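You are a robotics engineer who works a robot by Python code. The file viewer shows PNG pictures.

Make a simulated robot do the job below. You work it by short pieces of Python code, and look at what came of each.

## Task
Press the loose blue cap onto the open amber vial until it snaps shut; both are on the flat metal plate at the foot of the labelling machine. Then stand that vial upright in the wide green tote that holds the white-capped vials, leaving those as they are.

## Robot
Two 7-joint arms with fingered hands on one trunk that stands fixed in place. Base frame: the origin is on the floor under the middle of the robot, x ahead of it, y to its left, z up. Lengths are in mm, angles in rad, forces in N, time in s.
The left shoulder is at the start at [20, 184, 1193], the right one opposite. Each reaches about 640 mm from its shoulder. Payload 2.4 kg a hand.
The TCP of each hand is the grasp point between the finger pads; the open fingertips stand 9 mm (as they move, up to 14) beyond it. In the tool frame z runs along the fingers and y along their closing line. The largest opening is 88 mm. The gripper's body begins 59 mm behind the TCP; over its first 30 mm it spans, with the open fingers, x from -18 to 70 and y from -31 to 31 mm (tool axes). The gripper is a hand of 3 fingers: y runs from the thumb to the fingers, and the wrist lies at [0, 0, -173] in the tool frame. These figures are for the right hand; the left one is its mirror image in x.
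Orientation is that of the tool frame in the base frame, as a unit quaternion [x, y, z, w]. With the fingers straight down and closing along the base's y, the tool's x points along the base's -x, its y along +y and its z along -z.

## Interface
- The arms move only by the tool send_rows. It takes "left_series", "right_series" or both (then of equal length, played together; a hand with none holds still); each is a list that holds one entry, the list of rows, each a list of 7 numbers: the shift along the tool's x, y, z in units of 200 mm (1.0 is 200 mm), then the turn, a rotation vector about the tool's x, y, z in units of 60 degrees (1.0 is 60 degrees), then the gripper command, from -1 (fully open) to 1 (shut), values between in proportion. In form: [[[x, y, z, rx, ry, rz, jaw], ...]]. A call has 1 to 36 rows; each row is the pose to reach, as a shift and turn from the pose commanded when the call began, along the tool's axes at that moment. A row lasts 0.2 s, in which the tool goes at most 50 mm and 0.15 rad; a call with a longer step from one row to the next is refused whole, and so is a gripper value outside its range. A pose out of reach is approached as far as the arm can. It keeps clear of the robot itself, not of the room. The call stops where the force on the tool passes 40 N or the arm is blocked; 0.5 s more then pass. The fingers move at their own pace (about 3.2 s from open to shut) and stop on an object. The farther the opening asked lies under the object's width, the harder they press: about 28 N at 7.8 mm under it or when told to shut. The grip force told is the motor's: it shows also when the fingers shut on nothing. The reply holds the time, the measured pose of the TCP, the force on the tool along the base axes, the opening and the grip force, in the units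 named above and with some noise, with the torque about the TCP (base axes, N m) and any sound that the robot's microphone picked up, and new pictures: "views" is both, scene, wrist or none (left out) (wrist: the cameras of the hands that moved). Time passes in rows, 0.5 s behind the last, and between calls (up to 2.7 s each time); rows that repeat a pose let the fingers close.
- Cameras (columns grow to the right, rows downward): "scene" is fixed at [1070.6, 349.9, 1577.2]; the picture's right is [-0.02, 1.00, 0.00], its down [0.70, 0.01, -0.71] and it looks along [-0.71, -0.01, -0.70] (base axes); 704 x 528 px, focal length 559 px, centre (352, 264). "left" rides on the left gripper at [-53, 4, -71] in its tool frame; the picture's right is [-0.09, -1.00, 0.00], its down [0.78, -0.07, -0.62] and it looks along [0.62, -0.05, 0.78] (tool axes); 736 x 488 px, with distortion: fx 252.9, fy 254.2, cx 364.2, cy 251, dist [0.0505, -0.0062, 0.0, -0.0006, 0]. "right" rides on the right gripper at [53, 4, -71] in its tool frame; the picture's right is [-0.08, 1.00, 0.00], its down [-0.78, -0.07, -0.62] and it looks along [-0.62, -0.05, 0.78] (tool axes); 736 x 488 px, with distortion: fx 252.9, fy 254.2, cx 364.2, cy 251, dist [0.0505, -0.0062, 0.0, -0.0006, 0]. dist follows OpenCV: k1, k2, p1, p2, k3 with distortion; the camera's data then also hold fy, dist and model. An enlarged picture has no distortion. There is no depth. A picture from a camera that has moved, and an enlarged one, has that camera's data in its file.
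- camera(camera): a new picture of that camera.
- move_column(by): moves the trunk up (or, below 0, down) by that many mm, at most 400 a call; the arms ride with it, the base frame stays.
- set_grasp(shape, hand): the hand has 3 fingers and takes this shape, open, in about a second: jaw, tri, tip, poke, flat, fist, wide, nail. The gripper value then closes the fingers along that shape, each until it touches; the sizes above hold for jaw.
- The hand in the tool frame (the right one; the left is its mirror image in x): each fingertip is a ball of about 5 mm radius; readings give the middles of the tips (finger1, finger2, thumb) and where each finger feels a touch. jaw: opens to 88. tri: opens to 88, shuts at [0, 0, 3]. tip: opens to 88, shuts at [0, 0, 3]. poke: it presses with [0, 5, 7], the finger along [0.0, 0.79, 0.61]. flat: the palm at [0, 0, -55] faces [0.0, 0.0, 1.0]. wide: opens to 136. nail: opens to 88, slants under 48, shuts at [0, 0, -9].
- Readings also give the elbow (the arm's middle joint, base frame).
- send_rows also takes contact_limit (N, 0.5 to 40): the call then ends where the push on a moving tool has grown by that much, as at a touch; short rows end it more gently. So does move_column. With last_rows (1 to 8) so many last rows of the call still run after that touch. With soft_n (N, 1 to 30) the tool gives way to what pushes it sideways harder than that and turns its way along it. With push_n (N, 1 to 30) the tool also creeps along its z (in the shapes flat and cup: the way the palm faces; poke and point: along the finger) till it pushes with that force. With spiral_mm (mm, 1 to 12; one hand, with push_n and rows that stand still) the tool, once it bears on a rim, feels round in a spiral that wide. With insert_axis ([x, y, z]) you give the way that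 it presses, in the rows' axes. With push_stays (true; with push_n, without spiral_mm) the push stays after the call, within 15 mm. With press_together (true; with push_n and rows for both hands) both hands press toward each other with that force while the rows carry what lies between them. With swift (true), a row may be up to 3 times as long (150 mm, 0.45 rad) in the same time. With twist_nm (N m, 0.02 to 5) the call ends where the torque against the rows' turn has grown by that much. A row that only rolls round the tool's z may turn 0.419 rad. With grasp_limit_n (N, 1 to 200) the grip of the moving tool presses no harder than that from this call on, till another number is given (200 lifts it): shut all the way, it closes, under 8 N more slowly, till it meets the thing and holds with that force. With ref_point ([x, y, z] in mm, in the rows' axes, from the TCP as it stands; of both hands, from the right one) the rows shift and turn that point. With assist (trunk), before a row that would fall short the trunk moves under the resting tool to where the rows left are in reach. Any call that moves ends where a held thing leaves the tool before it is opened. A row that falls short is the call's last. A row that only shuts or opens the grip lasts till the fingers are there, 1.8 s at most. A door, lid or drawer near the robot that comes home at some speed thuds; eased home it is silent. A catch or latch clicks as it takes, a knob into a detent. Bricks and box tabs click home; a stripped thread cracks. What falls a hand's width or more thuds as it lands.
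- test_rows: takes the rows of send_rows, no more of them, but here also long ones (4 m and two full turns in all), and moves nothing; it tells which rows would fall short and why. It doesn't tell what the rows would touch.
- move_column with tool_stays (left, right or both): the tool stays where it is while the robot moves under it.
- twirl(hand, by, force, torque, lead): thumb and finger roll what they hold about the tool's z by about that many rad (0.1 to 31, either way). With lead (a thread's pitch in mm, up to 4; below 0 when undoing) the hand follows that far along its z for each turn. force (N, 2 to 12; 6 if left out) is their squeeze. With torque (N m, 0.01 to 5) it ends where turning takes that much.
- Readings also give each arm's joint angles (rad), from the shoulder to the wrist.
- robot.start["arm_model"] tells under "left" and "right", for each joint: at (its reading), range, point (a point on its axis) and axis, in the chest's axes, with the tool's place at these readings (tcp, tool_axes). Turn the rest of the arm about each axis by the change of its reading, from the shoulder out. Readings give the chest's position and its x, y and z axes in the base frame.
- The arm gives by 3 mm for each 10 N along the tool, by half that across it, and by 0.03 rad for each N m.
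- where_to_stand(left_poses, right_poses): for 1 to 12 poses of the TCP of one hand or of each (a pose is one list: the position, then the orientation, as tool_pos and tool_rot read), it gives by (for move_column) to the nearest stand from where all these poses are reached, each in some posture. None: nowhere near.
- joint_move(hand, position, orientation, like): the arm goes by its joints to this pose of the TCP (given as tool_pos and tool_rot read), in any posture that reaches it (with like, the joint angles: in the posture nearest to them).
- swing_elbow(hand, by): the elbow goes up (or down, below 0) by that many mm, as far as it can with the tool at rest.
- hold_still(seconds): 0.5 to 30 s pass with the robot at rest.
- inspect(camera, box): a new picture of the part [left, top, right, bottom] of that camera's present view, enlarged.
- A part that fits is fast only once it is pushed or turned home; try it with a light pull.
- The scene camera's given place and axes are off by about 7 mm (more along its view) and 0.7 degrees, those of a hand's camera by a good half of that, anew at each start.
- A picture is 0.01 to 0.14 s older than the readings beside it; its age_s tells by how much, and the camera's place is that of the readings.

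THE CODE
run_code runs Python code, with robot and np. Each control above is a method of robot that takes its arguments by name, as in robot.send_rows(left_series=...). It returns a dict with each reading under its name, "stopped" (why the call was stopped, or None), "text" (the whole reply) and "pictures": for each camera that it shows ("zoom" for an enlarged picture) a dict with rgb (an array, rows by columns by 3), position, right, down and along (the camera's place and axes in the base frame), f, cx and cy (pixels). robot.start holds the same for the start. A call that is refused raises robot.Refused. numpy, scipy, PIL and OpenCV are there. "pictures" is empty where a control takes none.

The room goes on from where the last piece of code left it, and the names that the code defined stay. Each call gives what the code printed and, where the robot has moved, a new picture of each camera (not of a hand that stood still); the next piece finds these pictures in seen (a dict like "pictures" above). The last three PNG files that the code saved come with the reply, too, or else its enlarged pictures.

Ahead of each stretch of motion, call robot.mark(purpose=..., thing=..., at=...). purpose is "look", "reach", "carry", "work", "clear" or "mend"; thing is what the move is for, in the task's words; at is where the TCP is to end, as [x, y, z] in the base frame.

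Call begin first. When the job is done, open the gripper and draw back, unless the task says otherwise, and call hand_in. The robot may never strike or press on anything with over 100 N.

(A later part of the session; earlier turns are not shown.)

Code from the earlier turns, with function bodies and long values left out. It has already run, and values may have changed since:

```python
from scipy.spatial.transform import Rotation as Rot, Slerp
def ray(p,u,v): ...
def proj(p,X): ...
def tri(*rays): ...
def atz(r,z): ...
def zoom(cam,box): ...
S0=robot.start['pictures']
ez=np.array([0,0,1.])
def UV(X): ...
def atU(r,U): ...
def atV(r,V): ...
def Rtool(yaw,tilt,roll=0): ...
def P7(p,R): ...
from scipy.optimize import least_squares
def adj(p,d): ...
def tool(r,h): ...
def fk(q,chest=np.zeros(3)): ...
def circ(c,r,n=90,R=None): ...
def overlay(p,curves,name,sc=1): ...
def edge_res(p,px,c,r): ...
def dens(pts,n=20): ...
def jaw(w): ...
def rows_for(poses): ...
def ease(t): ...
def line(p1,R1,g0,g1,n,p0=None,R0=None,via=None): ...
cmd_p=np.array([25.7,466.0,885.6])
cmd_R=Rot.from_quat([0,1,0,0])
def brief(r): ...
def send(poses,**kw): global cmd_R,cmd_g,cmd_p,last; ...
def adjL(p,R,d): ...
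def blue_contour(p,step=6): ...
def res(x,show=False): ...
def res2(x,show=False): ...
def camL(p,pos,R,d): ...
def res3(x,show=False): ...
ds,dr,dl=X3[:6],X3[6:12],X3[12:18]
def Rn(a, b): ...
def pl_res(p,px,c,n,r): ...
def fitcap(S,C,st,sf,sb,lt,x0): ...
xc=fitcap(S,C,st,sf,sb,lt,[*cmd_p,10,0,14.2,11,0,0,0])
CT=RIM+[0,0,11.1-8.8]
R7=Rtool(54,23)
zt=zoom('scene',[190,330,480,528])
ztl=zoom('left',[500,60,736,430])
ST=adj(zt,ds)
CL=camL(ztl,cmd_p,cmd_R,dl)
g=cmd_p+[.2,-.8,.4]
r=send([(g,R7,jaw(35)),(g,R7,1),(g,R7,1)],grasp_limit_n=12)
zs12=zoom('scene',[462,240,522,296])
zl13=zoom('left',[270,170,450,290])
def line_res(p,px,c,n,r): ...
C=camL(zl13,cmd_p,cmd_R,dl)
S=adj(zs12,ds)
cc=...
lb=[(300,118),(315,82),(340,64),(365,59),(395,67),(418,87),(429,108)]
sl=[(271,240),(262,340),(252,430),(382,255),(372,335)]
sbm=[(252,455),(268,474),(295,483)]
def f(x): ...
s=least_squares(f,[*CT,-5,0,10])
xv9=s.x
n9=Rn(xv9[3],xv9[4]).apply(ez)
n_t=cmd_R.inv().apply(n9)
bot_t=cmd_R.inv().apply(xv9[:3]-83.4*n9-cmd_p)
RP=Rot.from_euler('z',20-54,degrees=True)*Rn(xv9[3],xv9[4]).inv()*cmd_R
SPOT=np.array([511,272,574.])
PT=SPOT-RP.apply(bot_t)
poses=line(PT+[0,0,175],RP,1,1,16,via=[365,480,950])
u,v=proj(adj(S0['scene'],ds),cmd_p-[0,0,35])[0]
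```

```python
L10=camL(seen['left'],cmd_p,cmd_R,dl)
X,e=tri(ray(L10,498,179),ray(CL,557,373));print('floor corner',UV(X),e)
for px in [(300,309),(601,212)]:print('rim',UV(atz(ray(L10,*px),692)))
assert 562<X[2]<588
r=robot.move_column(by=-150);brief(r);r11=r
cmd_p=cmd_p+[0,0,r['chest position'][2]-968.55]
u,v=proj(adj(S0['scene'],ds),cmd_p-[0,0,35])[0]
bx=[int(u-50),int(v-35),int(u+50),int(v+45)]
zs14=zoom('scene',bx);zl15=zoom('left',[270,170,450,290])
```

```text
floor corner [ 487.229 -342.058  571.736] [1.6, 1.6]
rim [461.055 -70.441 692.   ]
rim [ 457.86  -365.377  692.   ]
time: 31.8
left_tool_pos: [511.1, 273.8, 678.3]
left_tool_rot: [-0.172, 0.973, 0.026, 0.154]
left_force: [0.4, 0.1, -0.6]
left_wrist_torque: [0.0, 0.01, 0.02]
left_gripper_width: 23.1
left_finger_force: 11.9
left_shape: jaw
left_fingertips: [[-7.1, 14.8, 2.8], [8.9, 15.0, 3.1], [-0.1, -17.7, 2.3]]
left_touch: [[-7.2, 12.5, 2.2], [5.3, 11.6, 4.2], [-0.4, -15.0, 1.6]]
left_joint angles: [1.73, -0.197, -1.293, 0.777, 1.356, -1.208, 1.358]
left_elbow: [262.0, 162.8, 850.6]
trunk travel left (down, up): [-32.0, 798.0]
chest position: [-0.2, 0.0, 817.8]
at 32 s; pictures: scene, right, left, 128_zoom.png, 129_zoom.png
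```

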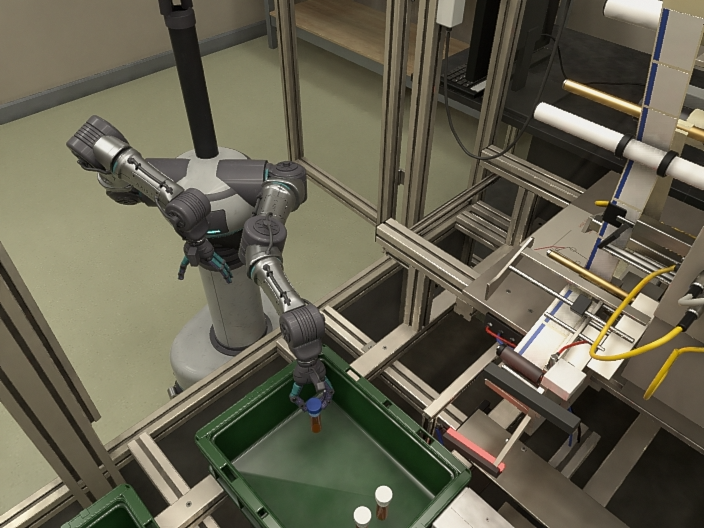

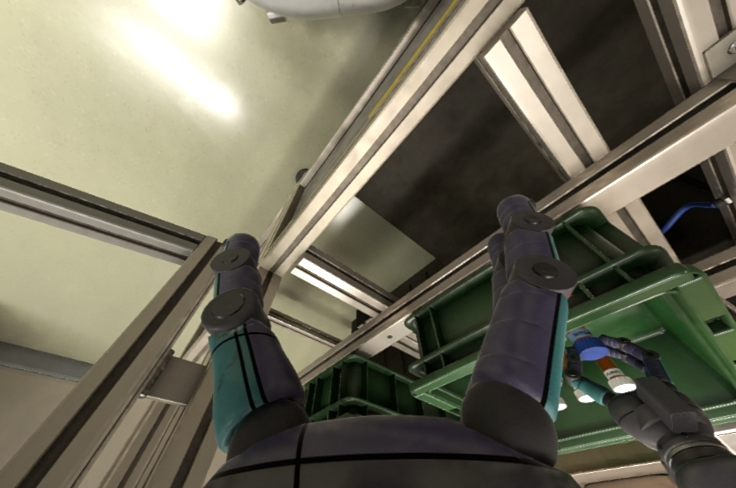

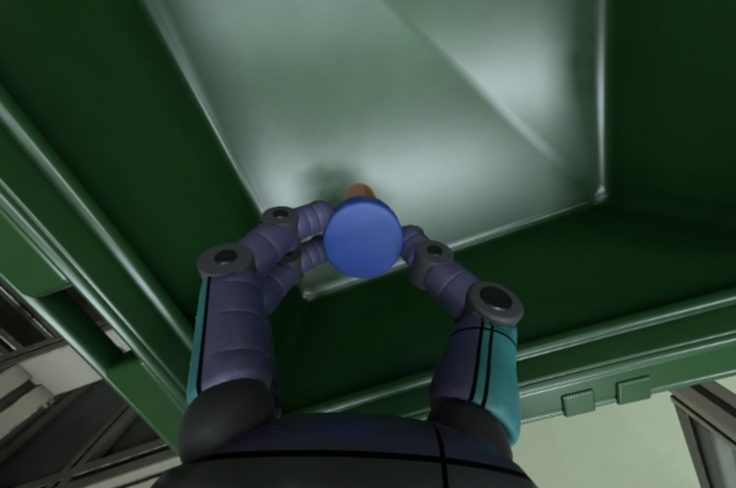

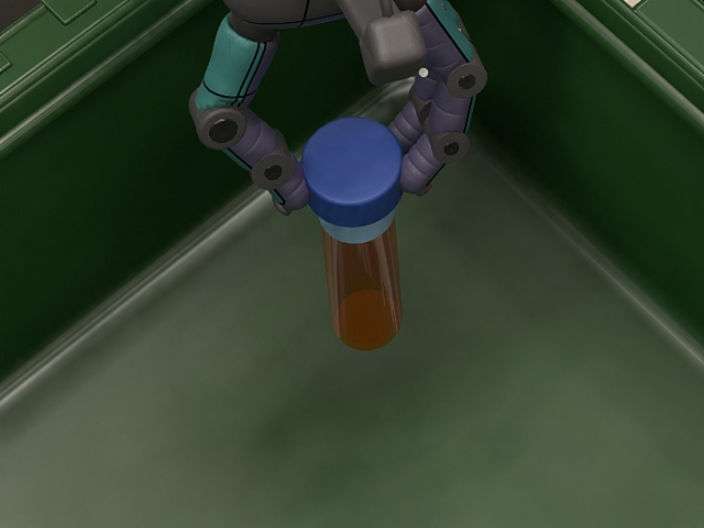

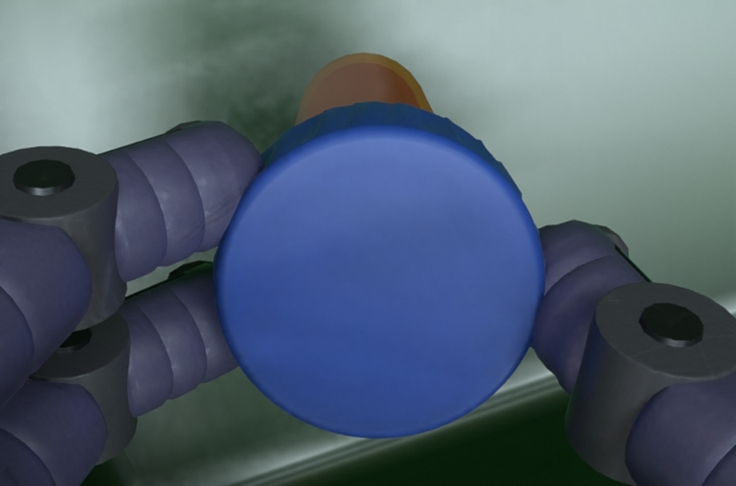

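```python
ey2=np.array([-np.sin(np.radians(20)),np.cos(np.radians(20)),0])
RP2=Rot.from_rotvec(np.radians(.8)*ey2)*cmd_R
print(np.degrees(np.arccos(-RP2.apply(ez)[2])))
a=np.array([cmd_p[0],cmd_p[1],659.])
poses=line(a,RP2,1,1,4)+[(a-[0,0,z],RP2,1) for z in np.arange(1,13,1.)]
print(robot.test_rows(left_series=[rows_for(poses)])['text'])
r12=send(poses,contact_limit=2)
zs15=zoom('scene',bx);zl16=zoom('left',[270,170,450,290])
```

```text
16.998005768213087
every row is in reach
left fingertips at the last pose, as now bent (base frame): [[513.0, 291.0, 647.0], [498.0, 285.0, 642.0], [517.0, 257.0, 646.0]]
STOPPED stopped in row 15 (left hand): the force on the tool changed by as much as was asked; the commanded pose now lies on the row's line, as far along as the tool got
time: 35.4
left_tool_pos: [509.9, 273.3, 652.0]
left_tool_rot: [-0.173, 0.973, 0.021, 0.149]
left_force: [-0.6, -0.7, 1.3]
left_wrist_torque: [-0.01, 0.04, -0.01]
left_gripper_width: 23.1
left_finger_force: 12.5
left_shape: jaw
left_fingertips: [[-7.1, 14.8, 2.8], [8.9, 15.0, 3.1], [-0.1, -17.7, 2.3]]
left_touch: [[-7.0, 12.1, 2.4], [5.7, 11.8, 3.9], [0.1, -15.1, 1.8]]
left_joint angles: [1.674, -0.178, -1.264, 0.747, 1.358, -1.159, 1.367]
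left_elbow: [260.1, 166.1, 833.2]
left joints allow a turn about the tool's z of: [4.363, -1.571]
trunk travel left (down, up): [-32.0, 798.0]
chest position: [-0.3, -0.1, 817.7]
stopped in row 15 (left hand): the force on the tool changed by as much as was asked; the commanded pose now lies on the row's line, as far along as the tool got
err [0. 0. 0.] [-0.364  0.388  0.048]
at 35 s; pictures: scene, left, 133_zoom.png, 134_zoom.png
```

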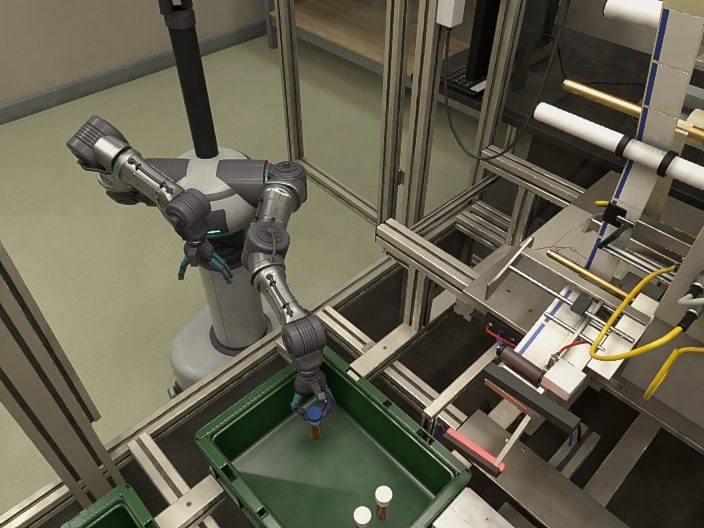

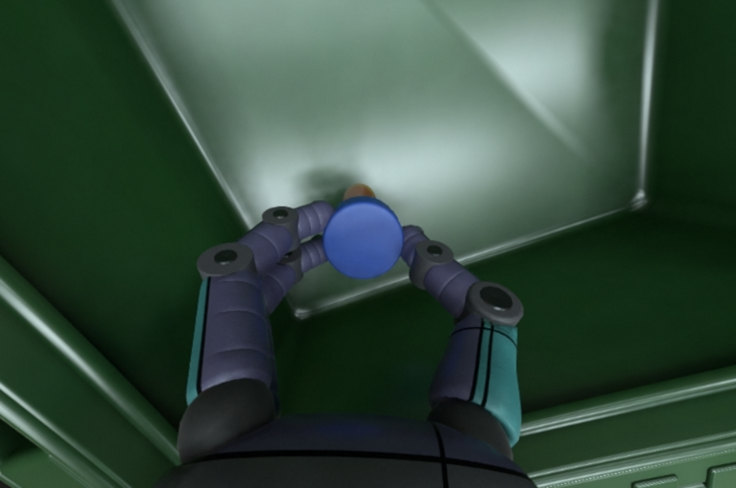

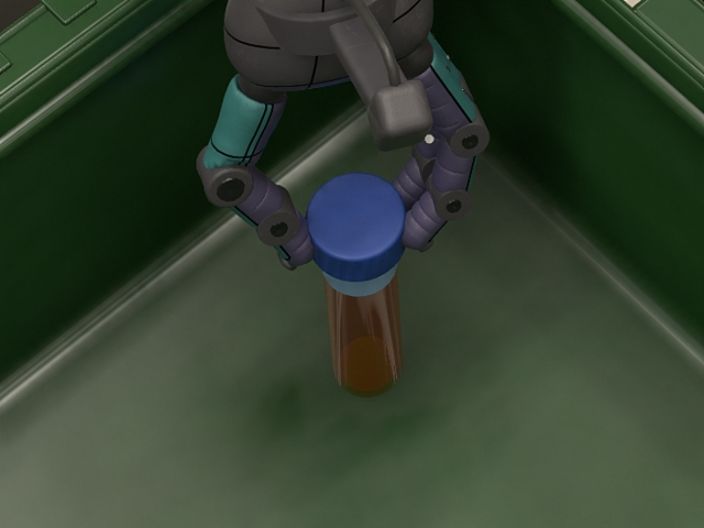

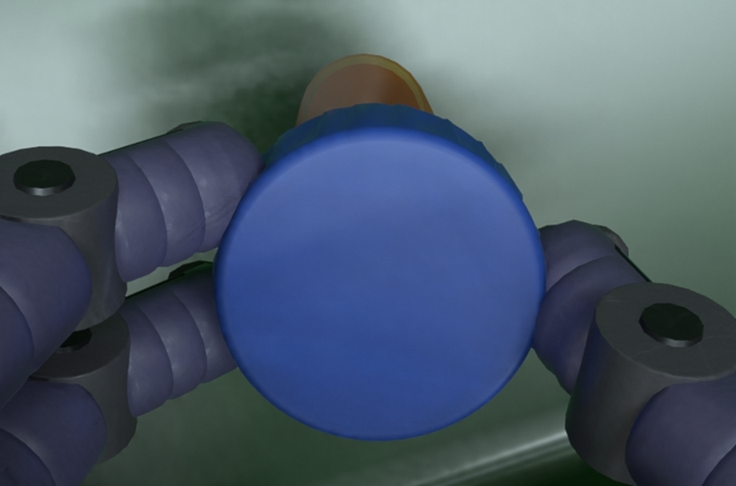

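```python
p0=cmd_p.copy();end=p0+[-45,-5,150]
up=line(end,cmd_R,jaw(48),jaw(48),10,via=p0+[-8,-3,70])
up=[(p,R,jaw(48+40*np.clip((p[2]-p0[2]-40)/70,0,1))) for p,R,g in up]
poses=[(p0,cmd_R,jaw(48))]+up
t=robot.test_rows(left_series=[rows_for(poses)])['text'];print(t)
robot.mark(purpose='clear',thing='capped amber vial',at=[float(a) for a in end])
if t.startswith('every'):
    r13=send(poses)
    zs16=zoom('scene',bx);zs17=zoom('scene',[190,330,480,528]);zl17=zoom('left',[280,40,460,160])
```

```text
every row is in reach
left fingertips at the last pose, as now bent (base frame): [[470.0, 286.0, 801.0], [455.0, 281.0, 796.0], [473.0, 252.0, 800.0]]
time: 39.0
left_tool_pos: [467.1, 269.4, 801.4]
left_tool_rot: [-0.173, 0.973, 0.022, 0.148]
left_force: [1.1, -0.5, 0.2]
left_wrist_torque: [-0.06, -0.03, -0.02]
left_gripper_width: 87.6
left_finger_force: 0.1
left_shape: jaw
left_fingertips: [[-8.4, 48.6, 4.3], [7.6, 49.7, 3.7], [-0.5, -49.7, 3.0]]
left_joint angles: [2.032, -0.298, -1.339, 0.983, 1.257, -1.459, 1.255]
left_elbow: [235.7, 139.0, 916.8]
left joints allow a turn about the tool's z of: [4.363, -1.745]
trunk travel left (down, up): [-32.0, 798.0]
chest position: [-0.3, -0.1, 817.7]
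err [ 2.2  1.1 -0.6] [-0.272  0.519  0.068]
at 39 s; pictures: scene, left, 138_zoom.png, 139_zoom.png, 140_zoom.png
```

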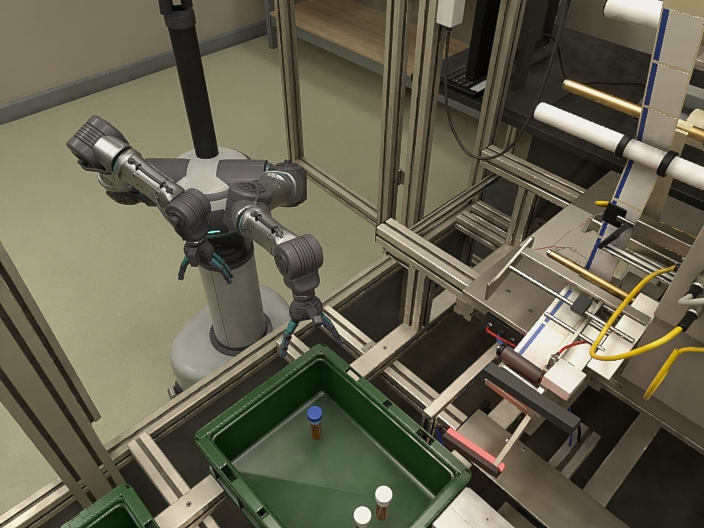

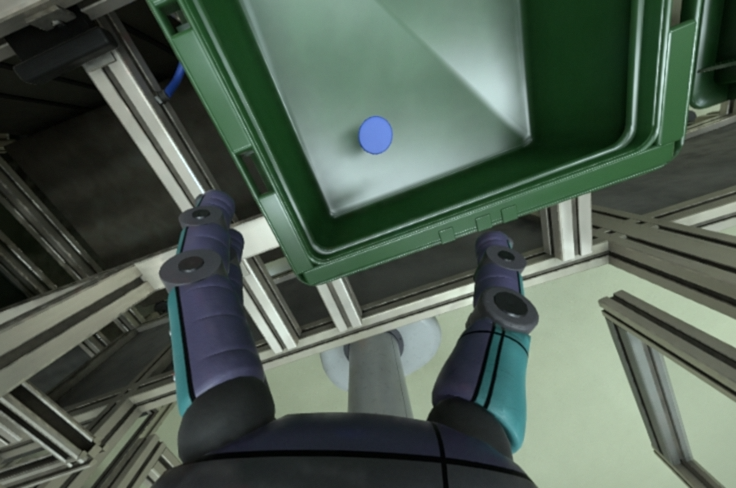

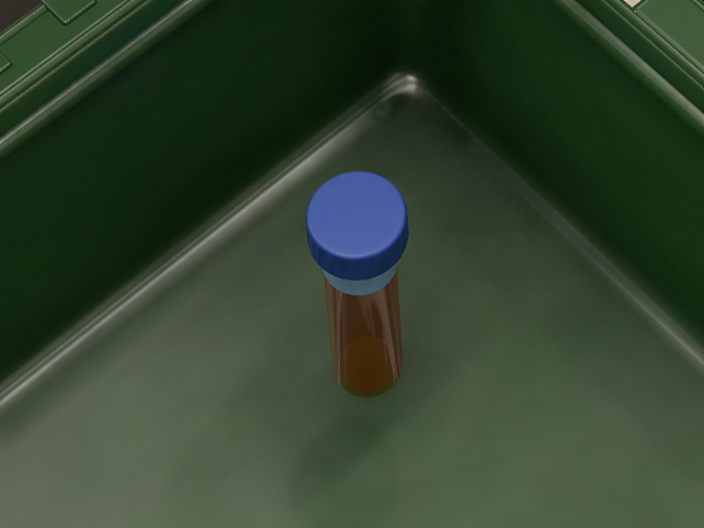

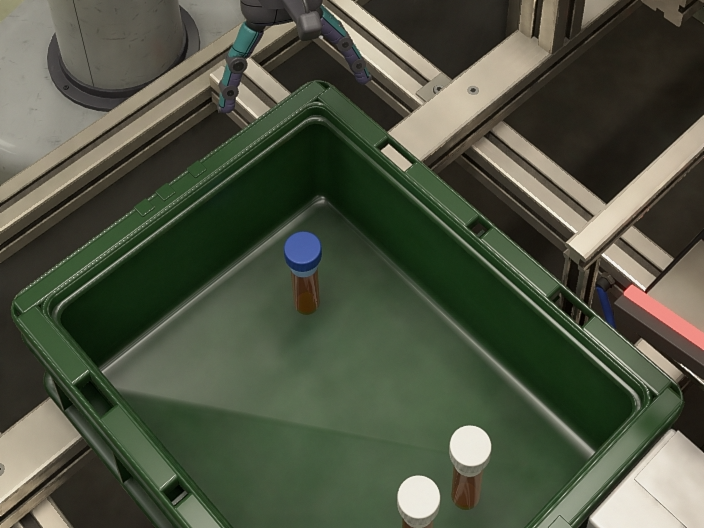

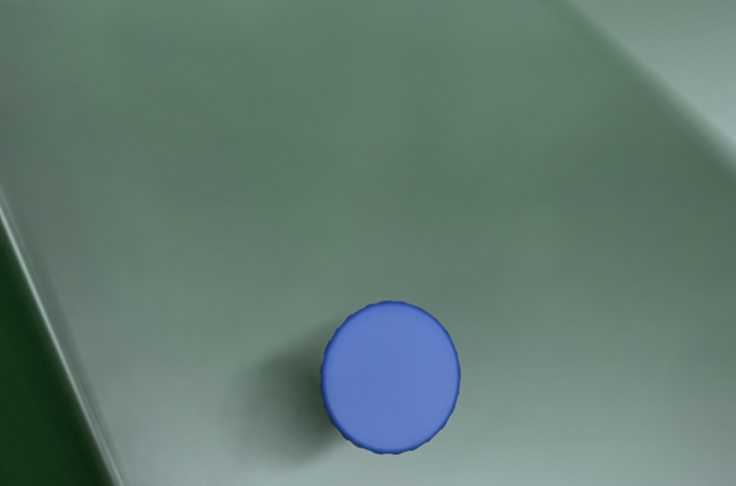

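Request:
hand_in()

```text
Handed in.
```

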